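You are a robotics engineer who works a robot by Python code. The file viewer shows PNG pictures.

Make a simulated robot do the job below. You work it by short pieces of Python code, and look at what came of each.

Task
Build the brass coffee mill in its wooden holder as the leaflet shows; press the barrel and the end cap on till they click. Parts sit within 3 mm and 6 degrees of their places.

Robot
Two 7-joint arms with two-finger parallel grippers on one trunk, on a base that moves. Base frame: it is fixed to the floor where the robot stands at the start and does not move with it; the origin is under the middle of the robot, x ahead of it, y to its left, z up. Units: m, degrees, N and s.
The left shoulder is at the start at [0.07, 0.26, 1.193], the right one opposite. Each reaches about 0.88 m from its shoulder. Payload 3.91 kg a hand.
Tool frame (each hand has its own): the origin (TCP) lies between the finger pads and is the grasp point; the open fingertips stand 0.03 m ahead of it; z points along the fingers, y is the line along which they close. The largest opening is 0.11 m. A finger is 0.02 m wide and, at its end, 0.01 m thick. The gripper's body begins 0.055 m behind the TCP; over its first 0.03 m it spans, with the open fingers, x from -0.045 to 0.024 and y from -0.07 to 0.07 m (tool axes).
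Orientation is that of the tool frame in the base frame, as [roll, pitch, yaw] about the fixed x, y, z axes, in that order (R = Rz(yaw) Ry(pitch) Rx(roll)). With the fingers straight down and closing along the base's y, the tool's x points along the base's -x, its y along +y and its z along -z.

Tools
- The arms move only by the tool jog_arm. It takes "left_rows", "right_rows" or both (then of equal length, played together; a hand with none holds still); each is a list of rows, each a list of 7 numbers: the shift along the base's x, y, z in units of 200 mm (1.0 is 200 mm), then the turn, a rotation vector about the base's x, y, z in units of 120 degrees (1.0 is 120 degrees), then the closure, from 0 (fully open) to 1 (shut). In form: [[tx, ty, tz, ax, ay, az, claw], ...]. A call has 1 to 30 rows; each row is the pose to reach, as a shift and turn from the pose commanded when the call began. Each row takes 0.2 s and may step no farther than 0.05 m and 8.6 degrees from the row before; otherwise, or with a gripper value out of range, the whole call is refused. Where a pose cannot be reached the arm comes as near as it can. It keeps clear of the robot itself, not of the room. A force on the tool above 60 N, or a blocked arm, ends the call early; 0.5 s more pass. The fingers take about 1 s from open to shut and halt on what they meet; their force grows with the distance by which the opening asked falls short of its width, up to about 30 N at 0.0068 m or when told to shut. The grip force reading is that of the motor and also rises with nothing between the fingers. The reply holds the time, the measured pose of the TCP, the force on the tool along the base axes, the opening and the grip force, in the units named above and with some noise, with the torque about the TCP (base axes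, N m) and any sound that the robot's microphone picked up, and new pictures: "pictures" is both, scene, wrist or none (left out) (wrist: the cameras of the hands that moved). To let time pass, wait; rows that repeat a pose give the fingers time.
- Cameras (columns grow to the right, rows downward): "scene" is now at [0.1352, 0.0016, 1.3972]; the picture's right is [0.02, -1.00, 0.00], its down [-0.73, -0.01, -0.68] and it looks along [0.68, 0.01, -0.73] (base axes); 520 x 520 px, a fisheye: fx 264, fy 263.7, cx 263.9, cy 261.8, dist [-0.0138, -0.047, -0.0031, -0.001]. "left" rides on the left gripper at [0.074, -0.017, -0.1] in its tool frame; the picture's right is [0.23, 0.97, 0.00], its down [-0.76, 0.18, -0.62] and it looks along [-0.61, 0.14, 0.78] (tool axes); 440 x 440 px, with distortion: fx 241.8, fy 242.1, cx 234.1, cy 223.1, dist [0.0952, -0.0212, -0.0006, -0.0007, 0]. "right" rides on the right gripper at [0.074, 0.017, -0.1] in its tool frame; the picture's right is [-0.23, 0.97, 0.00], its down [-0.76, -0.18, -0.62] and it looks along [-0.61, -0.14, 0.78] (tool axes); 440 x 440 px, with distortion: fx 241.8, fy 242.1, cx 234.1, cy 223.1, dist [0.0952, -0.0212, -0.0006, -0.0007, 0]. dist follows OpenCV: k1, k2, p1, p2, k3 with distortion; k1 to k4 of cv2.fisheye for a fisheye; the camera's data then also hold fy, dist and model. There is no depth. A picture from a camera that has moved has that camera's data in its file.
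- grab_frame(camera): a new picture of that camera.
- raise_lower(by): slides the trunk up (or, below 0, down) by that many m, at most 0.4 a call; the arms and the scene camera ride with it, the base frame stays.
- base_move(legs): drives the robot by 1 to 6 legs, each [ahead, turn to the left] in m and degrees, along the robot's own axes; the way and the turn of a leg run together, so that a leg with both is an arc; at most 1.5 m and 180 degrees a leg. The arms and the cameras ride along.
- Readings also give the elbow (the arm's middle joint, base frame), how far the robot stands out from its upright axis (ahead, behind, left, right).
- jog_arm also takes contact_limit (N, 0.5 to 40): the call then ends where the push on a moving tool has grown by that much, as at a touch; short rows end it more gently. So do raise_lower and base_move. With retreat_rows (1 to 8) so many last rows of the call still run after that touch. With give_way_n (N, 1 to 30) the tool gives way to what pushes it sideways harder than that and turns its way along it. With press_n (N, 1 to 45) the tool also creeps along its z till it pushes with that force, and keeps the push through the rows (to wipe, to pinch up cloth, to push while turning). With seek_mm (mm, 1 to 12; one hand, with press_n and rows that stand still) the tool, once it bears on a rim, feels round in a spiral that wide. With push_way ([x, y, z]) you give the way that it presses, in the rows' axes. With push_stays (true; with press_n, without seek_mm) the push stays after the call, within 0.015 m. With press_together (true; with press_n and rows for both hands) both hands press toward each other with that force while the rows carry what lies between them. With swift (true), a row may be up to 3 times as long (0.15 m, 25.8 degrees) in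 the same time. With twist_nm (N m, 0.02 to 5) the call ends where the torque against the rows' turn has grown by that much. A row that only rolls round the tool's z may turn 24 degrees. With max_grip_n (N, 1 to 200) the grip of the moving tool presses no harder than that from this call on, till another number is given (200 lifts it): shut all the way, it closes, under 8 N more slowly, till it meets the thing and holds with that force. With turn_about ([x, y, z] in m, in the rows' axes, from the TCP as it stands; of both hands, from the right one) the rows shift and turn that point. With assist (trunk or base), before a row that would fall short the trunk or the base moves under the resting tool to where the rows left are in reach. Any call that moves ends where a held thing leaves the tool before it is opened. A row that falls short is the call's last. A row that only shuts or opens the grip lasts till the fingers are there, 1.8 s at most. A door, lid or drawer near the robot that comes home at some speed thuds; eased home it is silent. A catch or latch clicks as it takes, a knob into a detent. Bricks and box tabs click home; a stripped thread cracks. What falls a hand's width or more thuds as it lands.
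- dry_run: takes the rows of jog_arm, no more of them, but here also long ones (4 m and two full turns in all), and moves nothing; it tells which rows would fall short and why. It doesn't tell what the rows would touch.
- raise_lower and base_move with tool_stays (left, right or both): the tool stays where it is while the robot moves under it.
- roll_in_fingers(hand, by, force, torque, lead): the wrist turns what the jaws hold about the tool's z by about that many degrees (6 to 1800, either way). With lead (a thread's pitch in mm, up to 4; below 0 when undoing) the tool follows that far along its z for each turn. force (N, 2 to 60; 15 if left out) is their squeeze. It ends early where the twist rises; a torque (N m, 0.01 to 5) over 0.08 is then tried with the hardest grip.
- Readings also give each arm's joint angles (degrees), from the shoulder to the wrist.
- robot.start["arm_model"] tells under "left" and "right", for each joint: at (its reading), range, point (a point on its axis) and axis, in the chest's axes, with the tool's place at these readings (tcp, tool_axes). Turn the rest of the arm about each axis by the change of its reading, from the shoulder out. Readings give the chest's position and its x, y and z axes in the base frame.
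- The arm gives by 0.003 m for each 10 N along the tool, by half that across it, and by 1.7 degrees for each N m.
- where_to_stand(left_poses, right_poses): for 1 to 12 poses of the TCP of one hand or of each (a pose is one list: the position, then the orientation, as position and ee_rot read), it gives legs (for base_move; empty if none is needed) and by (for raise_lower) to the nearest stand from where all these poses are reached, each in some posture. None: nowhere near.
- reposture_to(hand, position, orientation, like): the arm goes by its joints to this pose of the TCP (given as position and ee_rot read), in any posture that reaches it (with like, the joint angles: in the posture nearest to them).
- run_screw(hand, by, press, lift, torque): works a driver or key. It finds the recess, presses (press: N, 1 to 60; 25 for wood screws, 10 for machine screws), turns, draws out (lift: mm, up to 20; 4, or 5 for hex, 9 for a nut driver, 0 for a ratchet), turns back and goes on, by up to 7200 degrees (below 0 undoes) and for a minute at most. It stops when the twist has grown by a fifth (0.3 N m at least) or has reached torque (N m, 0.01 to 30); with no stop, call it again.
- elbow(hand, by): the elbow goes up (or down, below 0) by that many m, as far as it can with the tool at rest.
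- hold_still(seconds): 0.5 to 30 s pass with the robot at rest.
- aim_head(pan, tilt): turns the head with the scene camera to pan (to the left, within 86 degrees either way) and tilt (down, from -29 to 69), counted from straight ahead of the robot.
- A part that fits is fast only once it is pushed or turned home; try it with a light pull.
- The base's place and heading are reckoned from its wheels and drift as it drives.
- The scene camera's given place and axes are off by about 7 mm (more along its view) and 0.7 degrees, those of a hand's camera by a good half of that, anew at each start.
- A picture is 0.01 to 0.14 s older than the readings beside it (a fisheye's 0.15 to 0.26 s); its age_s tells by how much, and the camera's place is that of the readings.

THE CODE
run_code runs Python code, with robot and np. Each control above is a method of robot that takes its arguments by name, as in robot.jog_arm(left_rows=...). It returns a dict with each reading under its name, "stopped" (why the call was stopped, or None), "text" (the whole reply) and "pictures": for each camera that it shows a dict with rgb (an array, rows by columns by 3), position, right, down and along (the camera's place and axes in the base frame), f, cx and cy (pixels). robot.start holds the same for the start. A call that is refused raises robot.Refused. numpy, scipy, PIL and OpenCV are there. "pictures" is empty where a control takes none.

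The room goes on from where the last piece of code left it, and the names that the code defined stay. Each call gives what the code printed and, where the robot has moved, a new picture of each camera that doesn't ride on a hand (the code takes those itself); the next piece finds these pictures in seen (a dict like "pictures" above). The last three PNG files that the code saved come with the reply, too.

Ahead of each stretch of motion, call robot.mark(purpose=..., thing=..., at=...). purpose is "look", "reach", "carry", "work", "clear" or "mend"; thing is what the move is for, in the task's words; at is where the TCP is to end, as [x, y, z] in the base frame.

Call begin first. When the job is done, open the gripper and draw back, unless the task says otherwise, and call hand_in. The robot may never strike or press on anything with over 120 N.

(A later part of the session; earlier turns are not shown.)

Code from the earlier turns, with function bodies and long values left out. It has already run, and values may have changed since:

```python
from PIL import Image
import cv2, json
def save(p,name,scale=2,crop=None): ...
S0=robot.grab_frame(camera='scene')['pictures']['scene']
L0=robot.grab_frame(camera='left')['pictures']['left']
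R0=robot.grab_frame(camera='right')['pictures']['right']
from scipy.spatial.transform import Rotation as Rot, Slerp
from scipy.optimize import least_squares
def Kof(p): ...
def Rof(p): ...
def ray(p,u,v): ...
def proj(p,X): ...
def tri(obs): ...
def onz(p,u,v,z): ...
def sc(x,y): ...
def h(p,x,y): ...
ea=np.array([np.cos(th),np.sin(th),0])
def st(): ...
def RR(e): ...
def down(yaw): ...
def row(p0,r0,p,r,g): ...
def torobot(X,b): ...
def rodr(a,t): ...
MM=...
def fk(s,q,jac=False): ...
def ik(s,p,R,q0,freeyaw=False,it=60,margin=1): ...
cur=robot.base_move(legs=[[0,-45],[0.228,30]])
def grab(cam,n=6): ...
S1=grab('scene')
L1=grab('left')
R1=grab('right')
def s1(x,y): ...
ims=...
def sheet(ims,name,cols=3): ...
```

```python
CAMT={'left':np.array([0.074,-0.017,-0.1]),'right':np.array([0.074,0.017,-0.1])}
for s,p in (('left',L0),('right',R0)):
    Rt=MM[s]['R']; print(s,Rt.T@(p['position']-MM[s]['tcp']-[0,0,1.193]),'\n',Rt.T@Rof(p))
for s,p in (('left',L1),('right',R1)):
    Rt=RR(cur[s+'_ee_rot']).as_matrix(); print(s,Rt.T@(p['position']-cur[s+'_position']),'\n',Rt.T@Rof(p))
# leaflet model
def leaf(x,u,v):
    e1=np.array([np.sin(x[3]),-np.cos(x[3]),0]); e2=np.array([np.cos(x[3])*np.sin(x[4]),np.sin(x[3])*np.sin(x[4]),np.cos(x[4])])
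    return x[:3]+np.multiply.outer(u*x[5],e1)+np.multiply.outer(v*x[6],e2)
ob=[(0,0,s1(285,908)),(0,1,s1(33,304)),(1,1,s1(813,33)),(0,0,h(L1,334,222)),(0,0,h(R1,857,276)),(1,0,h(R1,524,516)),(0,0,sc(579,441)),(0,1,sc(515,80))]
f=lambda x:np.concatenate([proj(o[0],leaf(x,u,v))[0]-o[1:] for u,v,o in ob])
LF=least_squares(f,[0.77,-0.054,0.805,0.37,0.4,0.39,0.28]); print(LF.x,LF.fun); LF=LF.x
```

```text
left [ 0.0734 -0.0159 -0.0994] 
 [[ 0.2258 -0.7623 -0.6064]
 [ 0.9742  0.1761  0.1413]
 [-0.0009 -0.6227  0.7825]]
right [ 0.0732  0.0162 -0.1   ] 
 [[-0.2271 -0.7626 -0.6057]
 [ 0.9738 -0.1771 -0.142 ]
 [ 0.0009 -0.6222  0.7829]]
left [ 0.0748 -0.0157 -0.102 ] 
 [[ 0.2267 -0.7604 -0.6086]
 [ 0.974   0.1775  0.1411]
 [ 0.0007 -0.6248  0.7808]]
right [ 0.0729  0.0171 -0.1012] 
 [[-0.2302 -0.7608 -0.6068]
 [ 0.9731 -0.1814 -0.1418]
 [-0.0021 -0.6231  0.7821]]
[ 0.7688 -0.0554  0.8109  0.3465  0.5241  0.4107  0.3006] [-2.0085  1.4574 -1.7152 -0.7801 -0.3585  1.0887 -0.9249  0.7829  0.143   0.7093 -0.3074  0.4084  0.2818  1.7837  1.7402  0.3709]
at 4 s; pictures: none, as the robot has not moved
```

```python
def orth(M): U,_,Vt=np.linalg.svd(M); return U@Vt
CAMR={'left':orth(np.array([[0.2270,-0.7618,-0.6067],[0.9739,0.1776,0.1414],[0,-0.623,0.7822]])),'right':orth(np.array([[-0.2270,-0.7618,-0.6067],[0.9739,-0.1776,-0.1414],[0,-0.623,0.7822]]))}
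def camat(s,p,r):
    c=dict(L0 if s=='left' else R0); c['position']=np.array(p)+r.apply(CAMT[s]); c['right'],c['down'],c['along']=(r.as_matrix()@CAMR[s]).T; return c
def lookpose(s,C,T,uv,upsign=-1,up=(0,0,1)):
    # camera at C sees T at pixel uv; upsign -1: picture upside down
    c=dict(L0,position=np.zeros(3),right=[1,0,0],down=[0,1,0],along=[0,0,1]); d=ray(c,*uv)[1]
    def fr(z,u): x=np.cross(z,u);x/=np.linalg.norm(x);return np.array([x,np.cross(z,x),z]).T
    w=np.array(T)-C;w/=np.linalg.norm(w)
    Rc=fr(w,np.array(up,float))@fr(d,np.array([0,-upsign,0.])).T
    r=Rot.from_matrix(Rc@CAMR[s].T); return np.array(C)-r.apply(CAMT[s]),r
def preview(s,p,r,lines):
    c=camat(s,p,r); im=(L1 if s=='left' else R1)['rgb'].copy()
    for l in lines: cv2.polylines(im,[proj(c,l).round().astype(np.int32)],False,(255,0,0),1)
    return Image.fromarray(im)
t=np.linspace(0,1,20)
grid=[leaf(LF,t,t*0+v) for v in (0,0.33,0.61,0.89,1)]+[leaf(LF,t*0+u,t) for u in np.linspace(0.02,0.98,6)]
nL=np.cross(leaf(LF,1.,0.)-LF[:3],leaf(LF,0.,1.)-LF[:3]);nL/=np.linalg.norm(nL);print(nL)
ims=[]
pr0=np.array(cur['right_position']);rr0=RR(cur['right_ee_rot'])
cands=[]
for (u,v,dist,lift,uv) in [(0.5,0.6,0.23,0.0,(225,100)),(0.5,0.6,0.23,0.08,(225,90)),(0.62,0.6,0.18,0.06,(220,95))]:
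    T=leaf(LF,u,v);C=T+dist*nL+lift*np.array([*(ea[:2]*0.5),0.866])
    p,r=lookpose('right',C,T,uv); cands.append((p,r)); print(p,r.as_euler('xyz',True),C,(p+r.apply([0,0,.03])-T)@nL,robot.dry_run(right_rows=[row(pr0,rr0,p,r,0)])['text'])
    ims.append(preview('right',p,r,grid))
sheet(ims,'r.png')
```

```text
[-0.8143 -0.2941  0.5004]
[ 0.8521 -0.2385  1.0714] [-166.1019   46.2638 -139.029 ] [ 0.7361 -0.2855  1.0822] 0.08704729892078793 right hand would fall short: row 1 (row 1: joint 3, 7 at its end (1 is at the shoulder); short by 0.21 m and 41.0 degrees; another posture of the arm reaches the last pose; with assist the robot looks for a place from which the rows are in reach)
[ 0.8812 -0.2278  1.1037] [-173.2378   29.748  -143.8188] [ 0.7734 -0.2711  1.1515] 0.07958942426129974 right hand would fall short: row 1 (row 1: joint 3, 7 at its end (1 is at the shoulder); short by 0.237 m and 37.0 degrees; another posture of the arm reaches the last pose; with assist the robot looks for a place from which the rows are in reach)
[ 0.9282 -0.2607  1.0611] [-173.7463   29.7309 -142.974 ] [ 0.8216 -0.3063  1.1091] 0.029703352046419086 right hand would fall short: row 1 (row 1: joint 3, 7 at its end (1 is at the shoulder); short by 0.288 m and 41.0 degrees; another posture of the arm reaches the last pose; with assist the robot looks for a place from which the rows are in reach)
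at 4 s; pictures: scene, r.png
```

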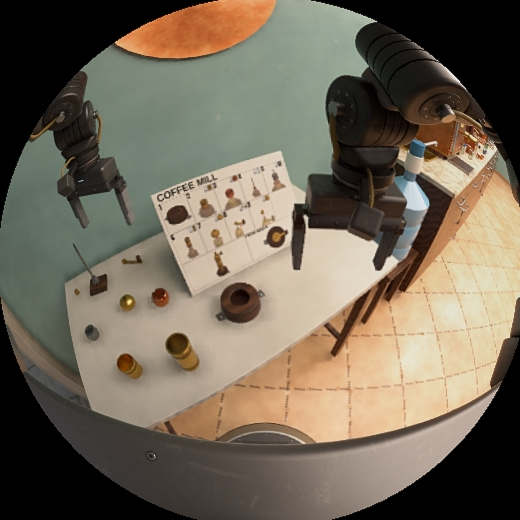

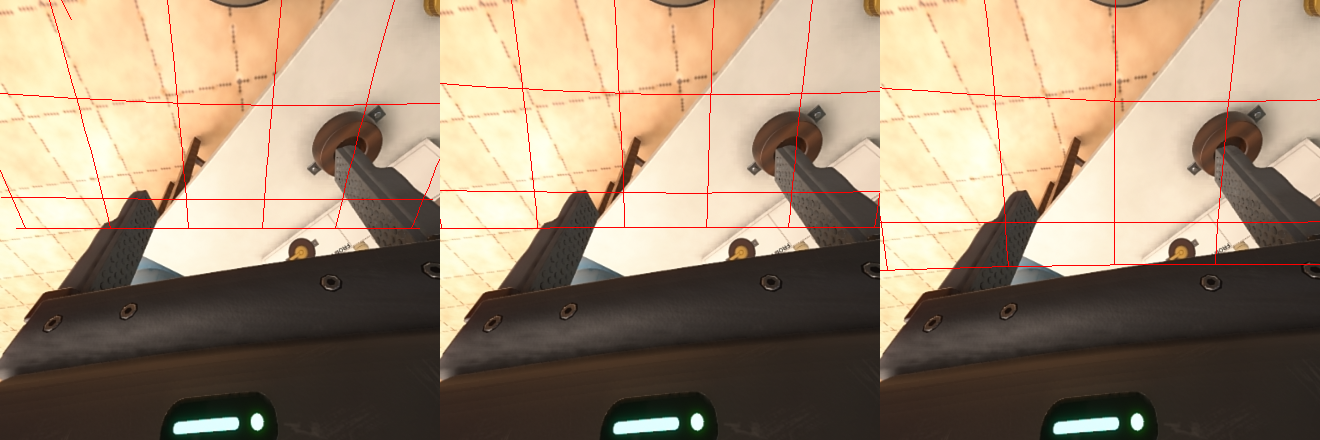

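```python
from scipy.ndimage import gaussian_filter1d
def tcp_from_cam(s,c):
    R=orth(Rof(c))@CAMR[s].T; return c['position']-R@CAMT[s],Rot.from_matrix(R)
def path(p0,r0,wps,vmax=0.042,wmax=7.5,blend=0.6,ease=True,n=None):
    # wps: list of (p,r); returns list of (p,r) samples, corners rounded
    P=[np.array(p0,float)]+[np.array(w[0],float) for w in wps]; Rs=[r0]+[w[1] for w in wps]
    L=[max(np.linalg.norm(P[i+1]-P[i])/vmax,np.degrees((Rs[i+1]*Rs[i].inv()).magnitude())/wmax,1e-3) for i in range(len(wps))]
    T=np.r_[0,np.cumsum(L)]; N=600; tt=np.linspace(0,T[-1],N)
    X=np.array([np.interp(tt,T,[p[k] for p in P]) for k in range(3)]).T
    Q=Slerp(T,Rot.concatenate(Rs))(np.clip(tt,0,T[-1])).as_quat()
    for i in range(1,N):
        if Q[i]@Q[i-1]<0: Q[i]*=-1
    Z=np.c_[X,Q]
    if len(wps)>1 and blend>0:
        Zp=np.r_[2*Z[0]-Z[:0:-1],Z,2*Z[-1]-Z[-2::-1]]; Z=gaussian_filter1d(Zp,blend/T[-1]*N,axis=0)[N-1:2*N-1]
    if n is None: n=int(np.ceil(T[-1]+(1.2 if ease else 0)-1e-6))
    w=np.ones(n)
    if ease and n>2: w[0]=0.5;w[-1]=0.35
    s=np.cumsum(w)/w.sum()*(N-1)
    Zs=np.array([np.interp(s,np.arange(N),Z[:,k]) for k in range(7)]).T
    return [(z[:3],Rot.from_quat(z[3:])) for z in Zs]
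CMD={'left':tcp_from_cam('left',L1),'right':tcp_from_cam('right',R1)}; GR={'left':0.,'right':0.}
for s in CMD: print(s,CMD[s][0],CMD[s][1].as_euler('xyz',True))
def mkrows(s,samples,g=None):
    p0,r0=CMD[s]; g=GR[s] if g is None else g
    gs=list(g) if np.ndim(g) else [g]*len(samples)
    return [[float(x) for x in row(p0,r0,p,r,gg)] for (p,r),gg in zip(samples,gs)]
ims=[];cands=[]
for (u,v,dist,lift,uv) in [(0.55,0.6,0.235,0.0,(220,115)),(0.55,0.6,0.22,0.04,(220,115)),(0.55,0.6,0.26,-0.02,(220,100))]:
    T=leaf(LF,u,v);C=T+dist*nL+lift*np.array([*(ea[:2]*0.5),0.866])
    p,r=lookpose('right',C,T,uv,1); 
    sm=path(*CMD['right'],[(p,r)]); cands.append(sm)
    print(p,r.as_euler('xyz',True),(r*rr0.inv()).as_rotvec(degrees=True),C,[(p+r.apply([0,y,.03])-T)@nL for y in (-.065,.065)],len(sm),robot.dry_run(right_rows=mkrows('right',sm))['text'])
    ims.append(preview('right',p,r,grid))
sheet(ims,'r.png')
```

```text
left [0.7359 0.0611 1.1552] [-179.9899    0.035   164.3827]
right [ 0.5263 -0.3132  1.1561] [179.9847  -0.0617 164.2099]
[ 0.8136 -0.2873  0.9855] [134.5888 -68.2675  64.728 ] [  90.5221  -11.4365 -108.6555] [ 0.739  -0.3063  1.0847] [np.float64(0.08299549528526157), np.float64(0.09716938153028633)] 21 every row is in reach
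[ 0.8266 -0.2822  1.0005] [149.2581 -60.1135  51.3174] [  78.6105  -10.5583 -114.3329] [ 0.7699 -0.2947  1.1118] [np.float64(0.0802755140557621), np.float64(0.08890349022476407)] 20 every row is in reach
[ 0.7865 -0.2972  0.9829] [131.301  -69.4165  67.8622] [  92.3987  -11.5199 -107.6423] [ 0.7094 -0.3173  1.0799] [np.float64(0.10650813492598168), np.float64(0.12143760754828029)] 21 every row is in reach
at 4 s; pictures: scene, r.png
```

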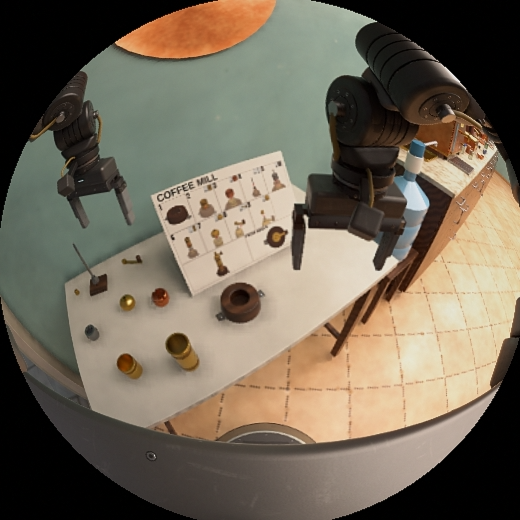

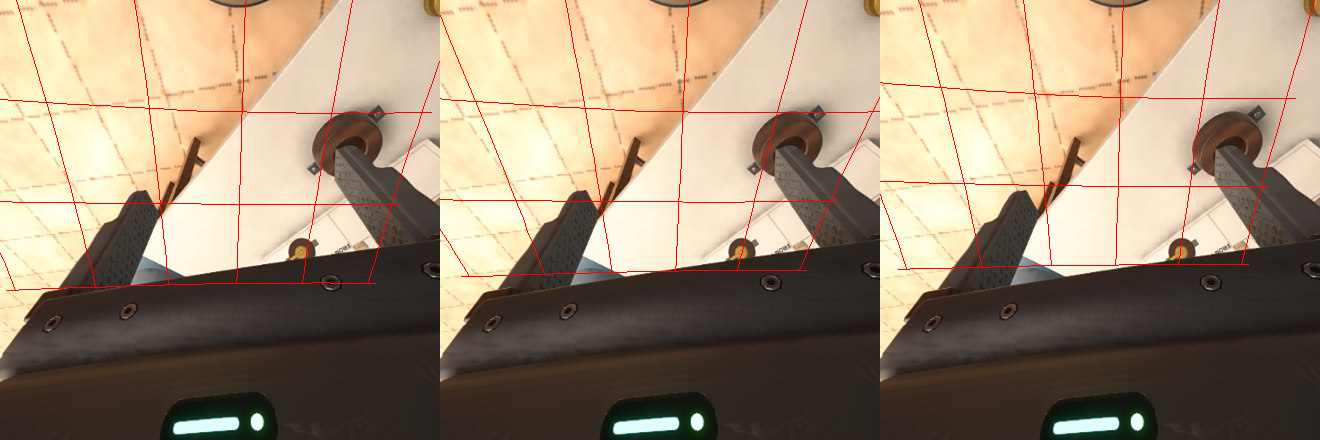

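```python
LOG=[]
def show(r,s):
    print('t',r['t'],'stopped:',r['stopped'],'| pos',r[s+'_position'],'rot',r[s+'_ee_rot'],'F',r[s+'_force'],'T',r[s+'_wrist_torque'],'w',r[s+'_gripper_width'],'gf',r[s+'_finger_force'],'q',r[s+'_joint angles'])
    known=set(robot.start.keys())
    for k in r:
        if k not in known: print('   ',k,':',r[k])
def go(s,samples,g=None,**kw):
    global cur
    rows=mkrows(s,samples,g)
    cur=robot.jog_arm(**{s+'_rows':rows},**kw); GR[s]=rows[-1][6]
    c=robot.grab_frame(camera=s)['pictures'][s]; m=tcp_from_cam(s,c); LOG.append((s,{k:v for k,v in cur.items() if k!='pictures'},m,samples[-1]))
    free=cur['stopped'] is None and not any(k in kw for k in('press_n','give_way_n'))
    CMD[s]=(np.array(samples[-1][0]),samples[-1][1]) if free else m
    show(cur,s); print('    tcp(cam)',m[0],'err mm',(m[0]-samples[-1][0])*1000,'deg',(m[1]*samples[-1][1].inv()).as_rotvec(degrees=True).round(2))
    return cur
T=leaf(LF,0.55,0.6);C=T+0.235*nL+0.02*np.array([*(ea[:2]*0.5),0.866])
p,r=lookpose('right',C,T,(215,120),1); sm=path(*CMD['right'],[(p,r)])
print(robot.dry_run(right_rows=mkrows('right',sm))['text'])
robot.mark(purpose='look',thing='leaflet',at=list(p))
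go('right',sm)
R2=grab('right',10); save(R2,'r.png',3,(0,0,440,310))
```

```text
every row is in reach
t 8.7 stopped: None | pos [0.8138, -0.2882, 0.9979] rot [139.6, -64.5, 59.5] F [0.1, 1.1, -0.3] T [0.0, 0.02, -0.05] w 0.1098 gf 0.1 q [72.3, 25.0, -87.2, 104.2, -9.6, -49.1, -110.8]
    right joints allow a turn about the tool's z of : [220.0, -100.0]
    tcp(cam) [ 0.8126 -0.2902  0.9963] err mm [-4.6132 -1.7299 -1.7305] deg [-0.18  0.3  -0.  ]
at 9 s; pictures: scene, r.png
```

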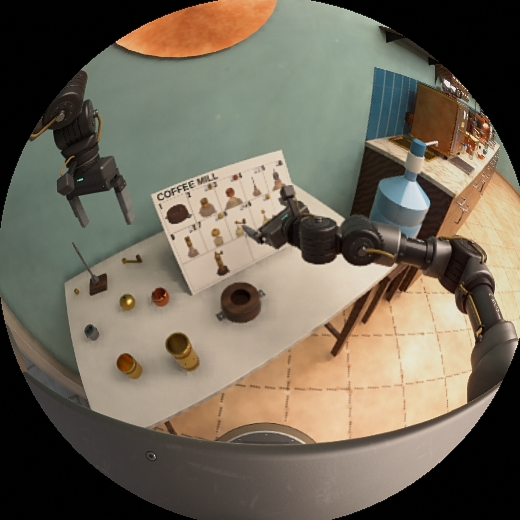

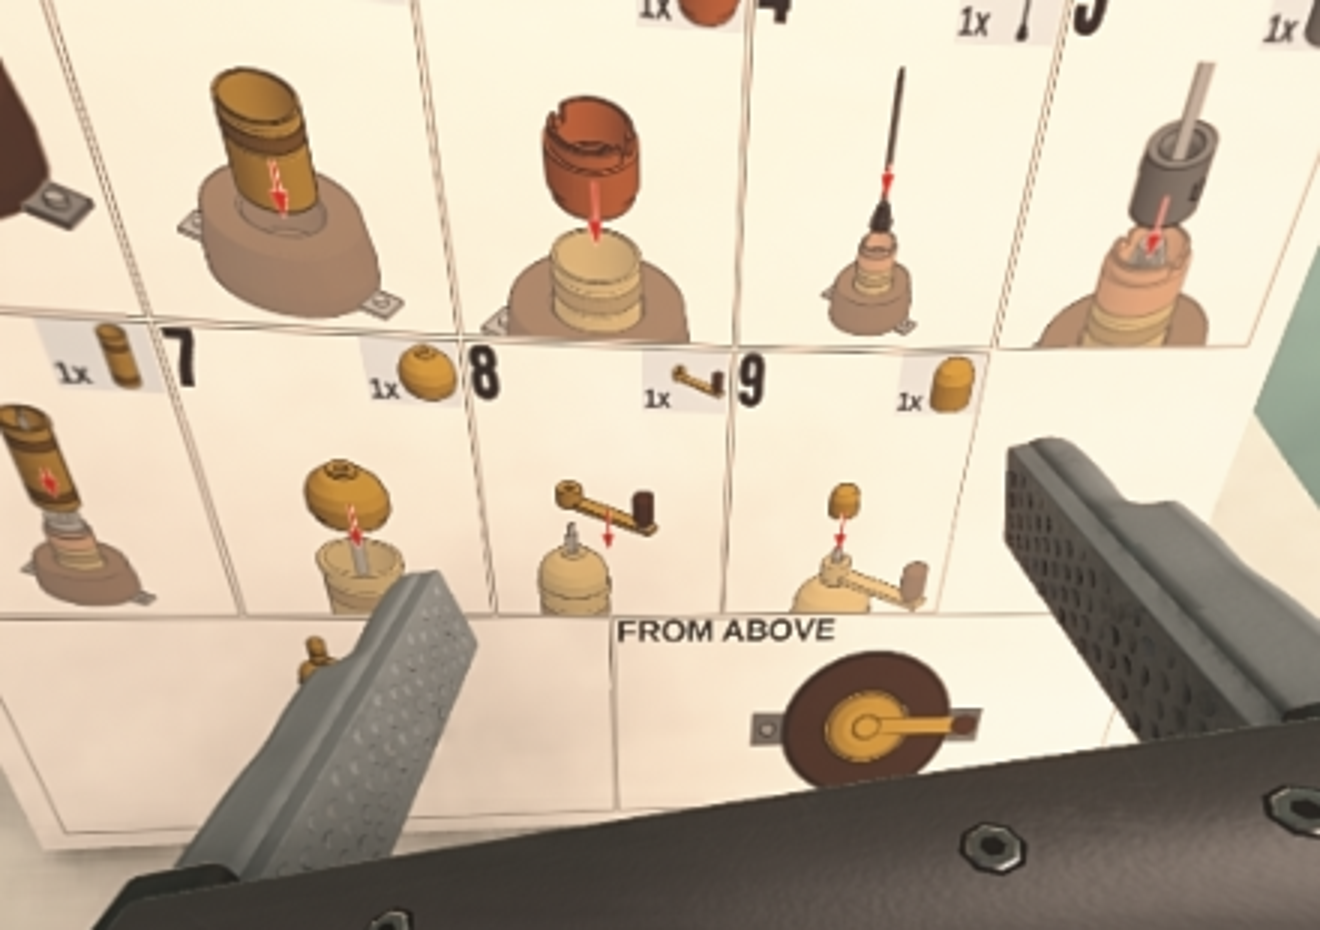

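```python
def crop(p,u,v,hw,size=560,hh=None,gamma=1.0):
    hh=hh or hw; u=int(round(u));v=int(round(v))
    a=p['rgb'] if gamma==1 else (255*(p.get('rgbf',p['rgb'])/255.)**gamma).astype(np.uint8)
    return Image.fromarray(a).crop((u-hw,v-hh,u+hw,v+hh)).resize((size,int(size*hh/hw)),Image.LANCZOS)
sheet([crop(R2,90,55,45,450),crop(R2,198,68,42,450),crop(R2,292,65,48,450),crop(R2,385,72,42,450),crop(R2,35,168,38,450),crop(R2,118,178,30,450)],'a.png')
sheet([crop(R2,198,180,28,450),crop(R2,287,180,28,450),crop(R2,288,240,42,450),crop(R2,40,118,15,450),crop(R2,142,124,15,450),crop(R2,317,128,15,450)],'b.png')
print(cur['text'])
```

```text
t: 8.7
left_position: [0.735, 0.0587, 1.1547]
left_ee_rot: [180.0, 0.0, 164.4]
left_force: [0.9, -0.4, -0.7]
left_wrist_torque: [0.01, 0.01, 0.0]
left_gripper_width: 0.11
left_finger_force: 0.1
left_joint angles: [137.5, 38.9, -118.2, 107.3, -84.0, 35.1, 151.2]
left_elbow: [0.5998, 0.2657, 1.4097]
right_position: [0.8138, -0.2882, 0.9979]
right_ee_rot: [139.6, -64.5, 59.5]
right_force: [0.1, 1.1, -0.3]
right_wrist_torque: [0.0, 0.02, -0.05]
right_gripper_width: 0.1098
right_finger_force: 0.1
right_joint angles: [72.3, 25.0, -87.2, 104.2, -9.6, -49.1, -110.8]
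right_elbow: [0.4814, -0.6037, 1.0852]
right joints allow a turn about the tool's z of: [220.0, -100.0]
trunk travel left (down, up): [-0.703, 0.237]
robot x, y, heading: [0.1908, -0.1111, -15.7]
stands out: [0.711, 0.284, 0.555, 0.453]
chest position: [0.191, -0.1159, 1.1919]
chest axes: [[0.9627, -0.2707, -0.0001], [0.2707, 0.9627, 0.0], [0.0001, 0.0, 1.0]]
head pan, tilt: [1.0, 47.2]
at 9 s; pictures: a.png, b.png
```

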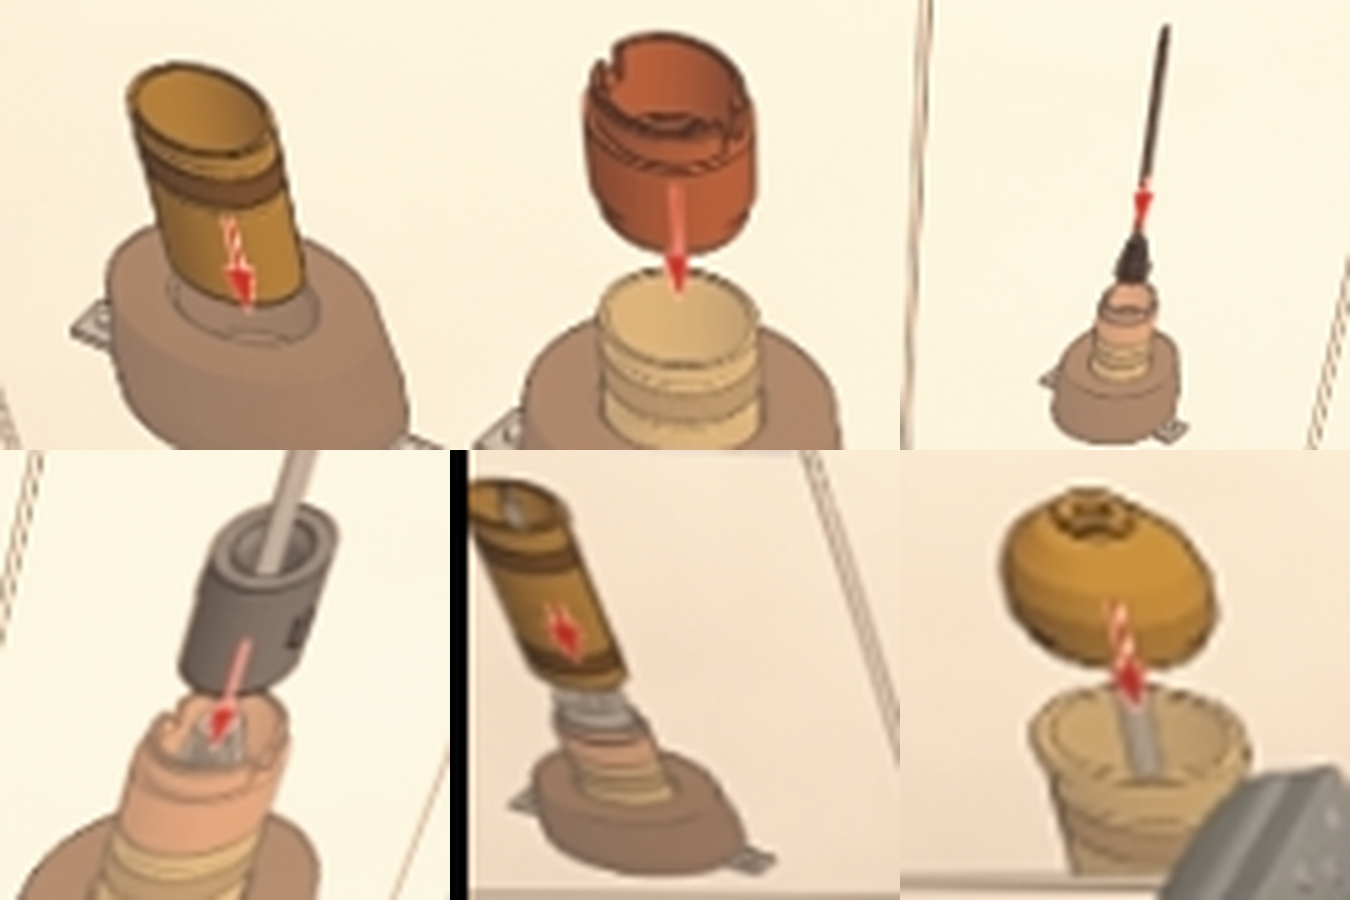

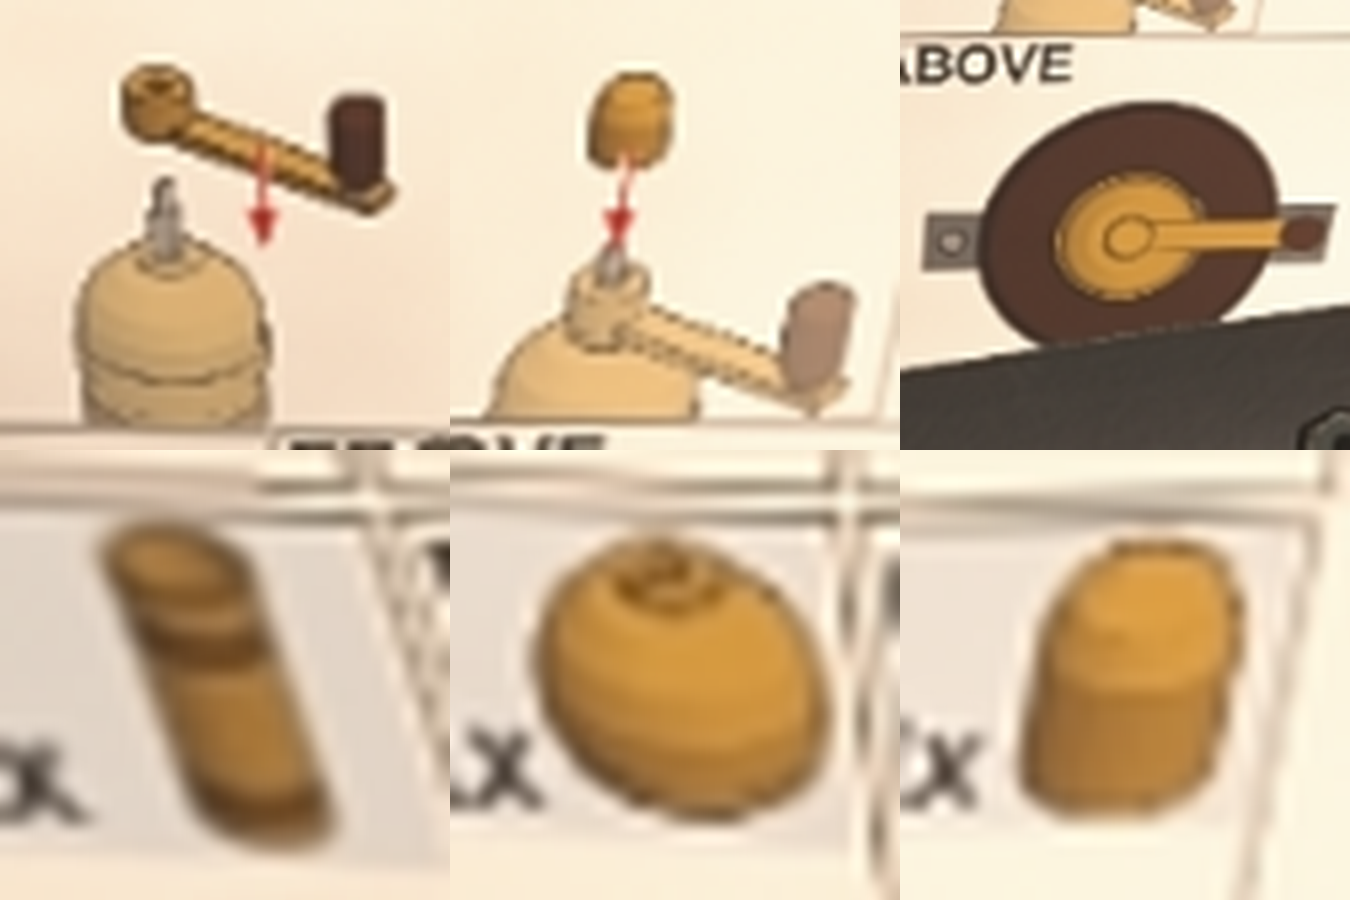

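```python
L2=grab('left',10);S2=grab('scene',6)
print(L1['position'],L2['position'],Rot.from_matrix(Rof(L2)@Rof(L1).T).as_rotvec(degrees=True))
print(S1['position'],S2['position'],Rot.from_matrix(Rof(S2)@Rof(S1).T).as_rotvec(degrees=True))
def gray(p): return p.get('rgbf',p['rgb']).mean(2).astype(np.float32)
def track(a,b,pts,win=21):
    pts=np.array(pts,np.float32).reshape(-1,1,2); ga=gray(a);gb=gray(b);gb=gb*ga.mean()/gb.mean()
    o,s_,e=cv2.calcOpticalFlowPyrLK(ga.astype(np.uint8),np.clip(gb,0,255).astype(np.uint8),pts,None,winSize=(win,win)); return (o-pts).reshape(-1,2)
pp=[(106,46),(220,114),(378,39),(285,114),(277,200),(398,155)]
print(track(L1,L2,pp)); print(np.array([proj(L2,onz(L1,u,v,0.81))[0]-[u,v] for u,v in pp]))
pp=[(220,316),(160,297),(127,302),(91,332),(76,292),(178,214)]
print(track(S1,S2,pp)); print(np.array([proj(S2,onz(S1,u,v,0.81))[0]-[u,v] for u,v in pp]))
```

```text
[0.66   0.0647 1.2552] [0.6593 0.065  1.2565] [-0.0059  0.0579 -0.0947]
[ 0.3234 -0.1493  1.397 ] [ 0.3219 -0.1502  1.3951] [ 0.0429 -0.0692  0.0013]
[[ 0.6428  0.6706]
 [ 0.289   0.4468]
 [-0.1028  0.8712]
 [ 0.2502  0.3968]
 [-0.0405  0.0977]
 [-0.3097  0.2249]]
[[ 0.6309  1.2511]
 [ 0.0536  0.5686]
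 [-0.7574  0.7306]
 [-0.1988  0.4565]
 [ 0.0135  0.1383]
 [-0.3937  0.111 ]]
[[ 0.2475 -0.1211]
 [ 0.098  -0.3994]
 [-0.1067 -0.4461]
 [-0.3595 -0.3798]
 [-0.2729 -0.3897]
 [ 0.2489 -0.7495]]
[[-0.2933 -0.5026]
 [-0.2723 -0.4374]
 [-0.2582 -0.4107]
 [-0.2763 -0.4112]
 [-0.1684 -0.3208]
 [-0.1501 -0.2546]]
at 9 s; pictures: none, as the robot has not moved
```

```python
AX=np.array([0.706,-0.183,0])
def circ(c,r,z,n=60): t=np.linspace(0,2*np.pi,n); return np.c_[c[0]+r*np.cos(t),c[1]+r*np.sin(t),np.full(n,z)]
def dirv(a): return np.array([np.cos(np.radians(a)),np.sin(np.radians(a)),0])
ims=[];cands=[]
CMD['right']=tcp_from_cam('right',R2)
for ang,dist,zc,zt,uv in [(-100,0.245,1.01,0.99,(215,70)),(-110,0.245,1.03,0.99,(215,70))]:
    C=AX+dist*dirv(ang)+[0,0,zc]
    p,r=lookpose('right',C,AX+[0,0,zt],uv,1,up=dirv(ang+90))
    sm=path(*CMD['right'],[(p,r)]); cands.append(sm)
    print(p,r.as_euler('xyz',True),r.as_matrix()[:,2],'tips',[(p+r.apply([0,y,.03])-AX) for y in (-.065,.065)],len(sm),robot.dry_run(right_rows=mkrows('right',sm))['text'])
    ims.append(preview('right',p,r,[circ(AX,.055,.85),circ(AX,.025,.88),circ(AX,.025,1.03),np.array([AX+[0,0,z] for z in np.linspace(.85,1.15,9)]),circ([.575,-.025],.027,.94),circ([.87,.27],.01,1.0)]))
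sheet(ims,'r.png')
```

```text
[ 0.6204 -0.3078  0.9914] [-98.3704 -16.2651 -14.9464] [ 0.2946  0.9454 -0.1397] tips [array([-0.0918, -0.0827,  1.049 ]), array([-0.0618, -0.1102,  0.9255])] 14 every row is in reach
[ 0.5994 -0.2928  1.0029] [-103.1592  -16.6081  -23.5907] [ 0.4493  0.8663 -0.2182] tips [array([-0.1038, -0.063 ,  1.057 ]), array([-0.0825, -0.1046,  0.9357])] 13 every row is in reach
at 9 s; pictures: scene, r.png
```

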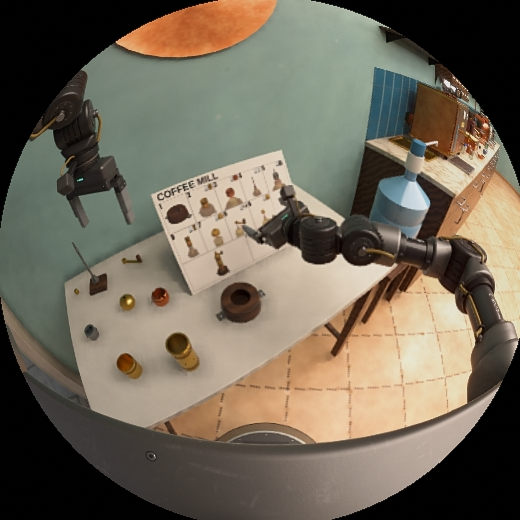

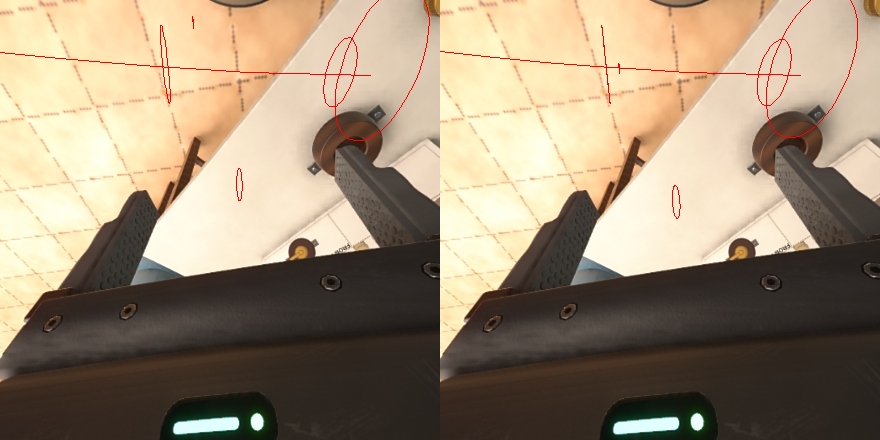

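```python
C=AX+0.26*dirv(-100)+[0,0,1.02]
p,r=lookpose('right',C,AX+[0,0,0.99],(240,78),1,up=dirv(-10))
sm=path(*CMD['right'],[(p,r)]); print(p,robot.dry_run(right_rows=mkrows('right',sm))['text'])
robot.mark(purpose='clear',thing='leaflet',at=list(p))
go('right',sm)
R3=grab('right',10); L3=grab('left',10); S3=grab('scene',4)
def side(p,name,scale=2.5,box=(0,0,440,300)):
    im=Image.fromarray(p['rgb']).crop(box); im.resize((int(im.width*scale),int(im.height*scale)),Image.LANCZOS).transpose(Image.ROTATE_270).save(name)
side(R3,'r.png')
print(cur['chest position'],L3['position'],S3['position'])
pp=[(106,46),(220,114),(378,39),(285,114),(277,200),(398,155)]
print(np.c_[track(L1,L3,pp),np.array([proj(L3,onz(L1,u,v,0.81))[0]-[u,v] for u,v in pp])])
```

```text
[ 0.6202 -0.3206  1.0101] every row is in reach
t 12.0 stopped: None | pos [0.6221, -0.3182, 1.012] rot [-95.6, -13.2, -17.3] F [0.9, -0.6, -1.3] T [0.02, 0.0, 0.0] w 0.1098 gf 0.1 q [54.3, 49.3, -68.2, 115.5, -19.5, 20.1, -40.1]
    right joints allow a turn about the tool's z of : [210.0, -130.0]
    tcp(cam) [ 0.6211 -0.3201  1.0121] err mm [0.8476 0.5941 1.9963] deg [ 0.02  0.07 -0.2 ]
[0.1917, -0.115, 1.1926] [0.6594 0.0652 1.2564] [ 0.3221 -0.15    1.3972]
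[[ 0.6248  0.6553  0.5218  1.2445]
 [ 0.2503  0.4786 -0.0311  0.607 ]
 [-0.1652  0.9666 -0.8214  0.8109]
 [ 0.2011  0.4414 -0.2722  0.5156]
 [-0.0038  0.1776 -0.0589  0.2091]
 [-0.3328  0.3235 -0.4464  0.2111]]
at 12 s; pictures: scene, r.png
```

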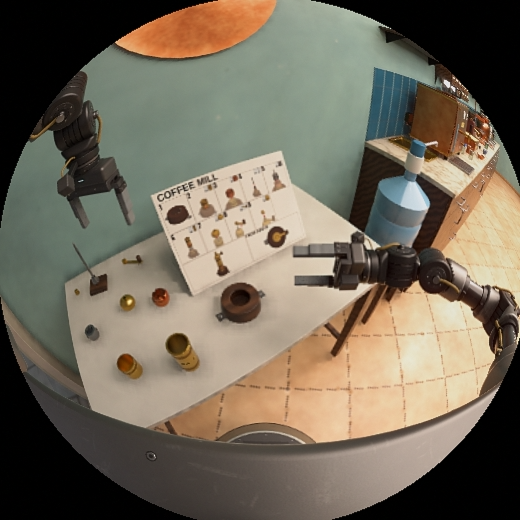

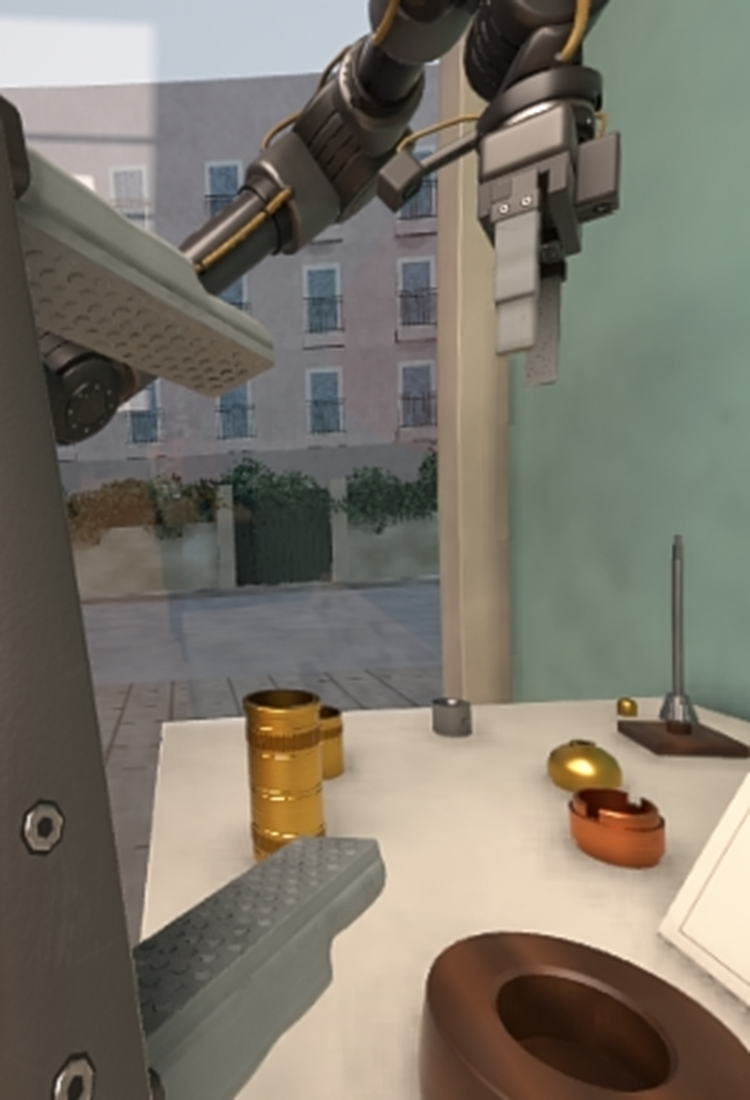

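```python
from scipy.ndimage import map_coordinates
from PIL import ImageDraw
def rays(p,uv):
    pt=np.array(uv,float).reshape(-1,1,2)
    if p['model']=='fisheye': n=cv2.fisheye.undistortPoints(pt,Kof(p),np.array(p['dist'],float))
    else: n=cv2.undistortPointsIter(pt,Kof(p),np.array(p['dist'],float),None,None,(3,50,1e-9)) if hasattr(cv2,'undistortPointsIter') else cv2.undistortPoints(pt,Kof(p),np.array(p['dist'],float))
    d=np.c_[n.reshape(-1,2),np.ones(len(n))]@Rof(p).T; return d/np.linalg.norm(d,axis=1)[:,None]
def onzs(p,uv,z): d=rays(p,uv); return p['position']+d*((z-p['position'][2])/d[:,2])[:,None]
def samp(p,uv):
    im=p.get('rgbf',p['rgb']).astype(float); return np.stack([map_coordinates(im[:,:,k],[uv[...,1],uv[...,0]],order=3,mode='nearest') for k in range(3)],-1)
def cpts(c,r,z,a): a=np.radians(a); return np.c_[c[0]+r*np.cos(a),c[1]+r*np.sin(a),np.full(len(a),z)]
def edges(p,uv,nrm,w,pol=0):
    s=np.arange(-w,w+.01,0.1); P=uv[:,None,:]+s[None,:,None]*nrm[:,None,:]
    g=gaussian_filter1d(samp(p,P),4,axis=1,order=1,mode='nearest')
    m=np.linalg.norm(g,axis=2) if np.ndim(pol)==0 and pol==0 else (g*pol).sum(2)
    k=m.argmax(1); ok=(k>1)&(k<len(s)-2)&(uv>2).all(1)&(uv<p['rgb'].shape[0]-3).all(1)
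    return P[np.arange(len(k)),k][ok]
def cres(p,E,c,r,z):
    X=onzs(p,E,z); a=np.degrees(np.arctan2(X[:,1]-c[1],X[:,0]-c[0]))
    u=proj(p,cpts(c,r,z,a)); t=proj(p,cpts(c,r,z,a+.5))-u; t/=np.linalg.norm(t,axis=1)[:,None]
    return (E-u)[:,0]*t[:,1]-(E-u)[:,1]*t[:,0]
def fitcirc(p,c,r,z,arcs=((0,360),),ws=(4,2,1.5),pol=0,fixr=False):
    a=np.concatenate([np.arange(a0,a1,4.) for a0,a1 in arcs]); x=np.array([c[0],c[1],r])
    for w in ws:
        u=proj(p,cpts(x,x[2],z,a)); t=proj(p,cpts(x,x[2],z,a+.5))-u; t/=np.linalg.norm(t,axis=1)[:,None]; n=np.c_[t[:,1],-t[:,0]]
        n*=np.sign(((u-proj(p,[x[0],x[1],z]))*n).sum(1))[:,None]
        E=edges(p,u,n,w,pol)
        o=least_squares(lambda x:cres(p,E,x,r if fixr else x[2],z),x,loss='cauchy',f_scale=0.3 if w<2.5 else 0.8,x_scale=1e-3); x=o.x
    return dict(p=p,c=np.array([x[0],x[1],z]),r=x[2],E=E,rms=np.median(abs(o.fun)),inl=abs(o.fun)<0.6)
def initc(p,uv,z):
    X=onzs(p,uv,z)[:,:2]; s=np.linalg.lstsq(np.c_[2*X,np.ones(len(X))],(X**2).sum(1),rcond=None)[0]; return s[:2],np.sqrt(s[2]+s[0]**2+s[1]**2),z
def view(p,u,v,hw,size=450,lines=(),pts=(),gamma=1,hh=None,ticks=False):
    hh=hh or hw; u=int(round(u));v=int(round(v)); im=crop(p,u,v,hw,size,hh,gamma); k=size/(2*hw); d=ImageDraw.Draw(im)
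    f=lambda a:(np.array(a)-[u-hw,v-hh]+.5)*k-.5
    for l in lines: d.line([tuple(x) for x in f(proj(p,l))],fill=(0,255,0),width=1)
    for q in pts: x,y=f(q); d.ellipse((x-1,y-1,x+1,y+1),fill=(255,0,0))
    if ticks:
        for a in range((u-hw)//10*10+10,u+hw,10): x=f([a,0])[0]; d.line((x,0,x,6),fill=(0,0,255)); d.text((x-8,7),str(a),fill=(0,0,255))
        for a in range((v-hh)//10*10+10,v+hh,10): y=f([0,a])[1]; d.line((0,y,6,y),fill=(0,0,255)); d.text((8,y-5),str(a),fill=(0,0,255))
    return im
def vfit(f,size=330,m=1.4,gamma=1):
    u=proj(f['p'],circ(f['c'],f['r'],f['c'][2])); c=(u.max(0)+u.min(0))/2; hw=int((u.max(0)-u.min(0)).max()/2*m)+2
    return view(f['p'],*c,hw,size,[circ(f['c'],f['r'],f['c'][2])],f['E'],gamma=gamma)
def pf(n,f): print(n,f['c'],'r %.4f med %.2f inl %d/%d'%(f['r'],f['rms'],f['inl'].sum(),len(f['E'])))
def rs(x,y,k=2.5,H=300): return ((y+.5)/k-.5,H-(x+.5)/k-.5)
F={}
F['hole_L']=fitcirc(L3,*initc(L3,np.array([(73,115),(100,89),(164,155),(140,183)])/2,0.85),pol=1)
F['hole_R']=fitcirc(R3,*initc(R3,[rs(497,1003),rs(545,975),rs(671,1065),rs(630,1092)],0.85),pol=1)
F['hole_S']=fitcirc(S3,*initc(S3,[s1(*a)[1:] for a in[(511,920),(570,868),(629,915),(570,965)]],0.85),pol=1,ws=(2,1.5))
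F['cup_S']=fitcirc(S3,*initc(S3,np.array([(435,890),(495,832),(552,905),(495,962)])/7+[54.5,234.2],0.86),ws=(1.5,1.5))
F['bar_S']=fitcirc(S3,*initc(S3,np.array([(775,770),(860,684),(940,760),(850,840)])/7+[54.5,234.2],0.93),ws=(1.5,1.5))
for k in F: pf(k,F[k])
sheet([vfit(f) for f in F.values()],'a.png')
def ctr(f): return (f['p'],*proj(f['p'],f['c'])[0])
X,e=tri([ctr(F['hole_L']),ctr(F['hole_R'])]); print(X,e,[F[k]['r']*(F[k]['p']['position'][2]-X[2])/(F[k]['p']['position'][2]-.85) for k in ('hole_L','hole_R','hole_S')])
sheet([view(R3,*rs(678,545),12,ticks=True),view(R3,*rs(678,722),30,ticks=True),view(R3,*rs(605,800),32,ticks=True),view(R3,*rs(452,716),14,ticks=True),view(R3,*rs(295,770),40,ticks=True),view(R3,*rs(660,932),12,ticks=True)],'b.png')
```

```text
hole_L [ 0.7041 -0.1749  0.85  ] r 0.0265 med 0.10 inl 88/90
hole_R [ 0.7049 -0.2043  0.85  ] r 0.0237 med 0.10 inl 90/90
hole_S [ 0.7089 -0.1884  0.85  ] r 0.0255 med 0.11 inl 90/90
cup_S [0.5764 0.1185 0.86  ] r 0.0241 med 0.10 inl 84/90
bar_S [ 0.5702 -0.0356  0.93  ] r 0.0249 med 0.18 inl 77/90
[ 0.7072 -0.184   0.8349] [array([0.4, 1.2]), array([-0.3,  1.9])] [np.float64(0.027477623545702583), np.float64(0.02582072224730502), np.float64(0.02622503881080974)]
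at 12 s; pictures: a.png, b.png
```

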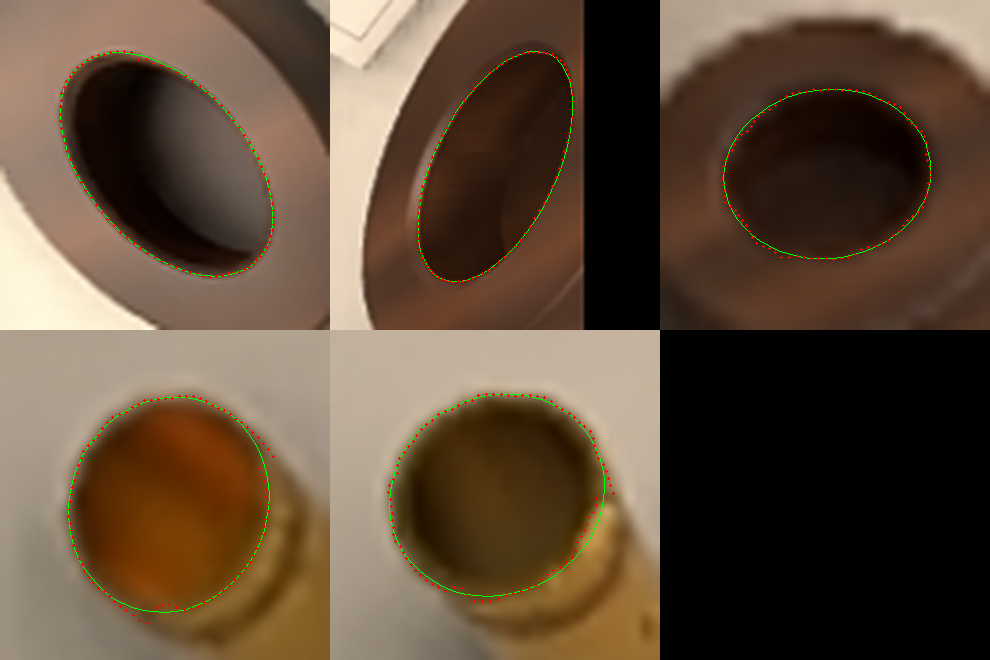

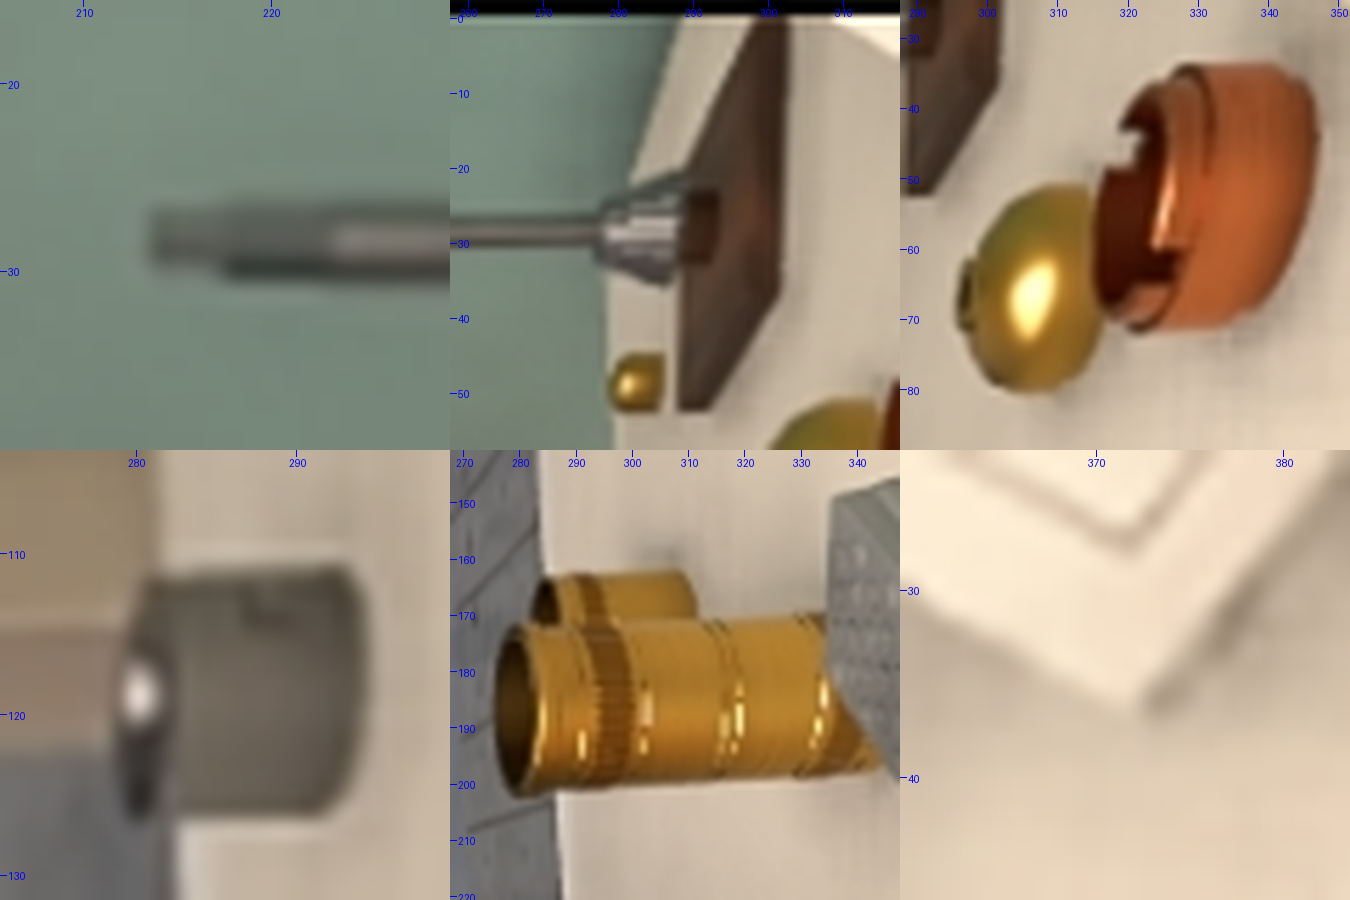

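```python
PIC=dict(S0=S0,L0=L0,R0=R0,S3=S3,L3=L3,R1=R1,R2=R2,R3=R3)
rough={
 'ear1':dict(S3=(220.0,316.2),L3=(106.3,47),R1=(377.2,113.7),R0=(257,230),S0=(306.6,258.6)),
 'ear2':dict(S3=(260.5,293.2),R1=(313.8,168.3)),
 'bl':dict(S3=(192.2,295.6),L3=(167.2,111.2),R1=(428.2,137.8),R3=(372,36.7),L0=(29.7,189.8),R0=(289.8,250.8),S0=(284.4,239.9)),
 'above':dict(S3=(276,236.4),L3=(27.5,190),R1=(300.8,251.8),R2=(288.7,241.7)),
 'tip':dict(S3=(73,243.3),L3=(393,227),R3=(213.6,28.2),S0=(184.7,174.7)),
 'domehole':dict(S3=(123.8,297),L3=(285.6,118.3),R3=(296.8,66.5),L0=(129.6,219.8)),
 'burrtop':dict(S3=(89,329.3),L3=(381.5,39.5),R3=(280.4,118.8),L0=(188.3,196.8),S0=(183.4,249.9)),
 'tBL':dict(S3=(64.3,283),L3=(429.2,181),S0=(155,214.7)),
}
ims=[]
for n in rough:
    for k,uv in rough[n].items():
        im=view(PIC[k],*uv,8,200,pts=[uv]); ImageDraw.Draw(im).text((2,2),'%s %s %.1f %.1f'%(n,k,*uv),fill=(0,0,255)); ims.append(im)
sheet(ims,'a.png',7)
```

```text
at 12 s; pictures: a.png
```

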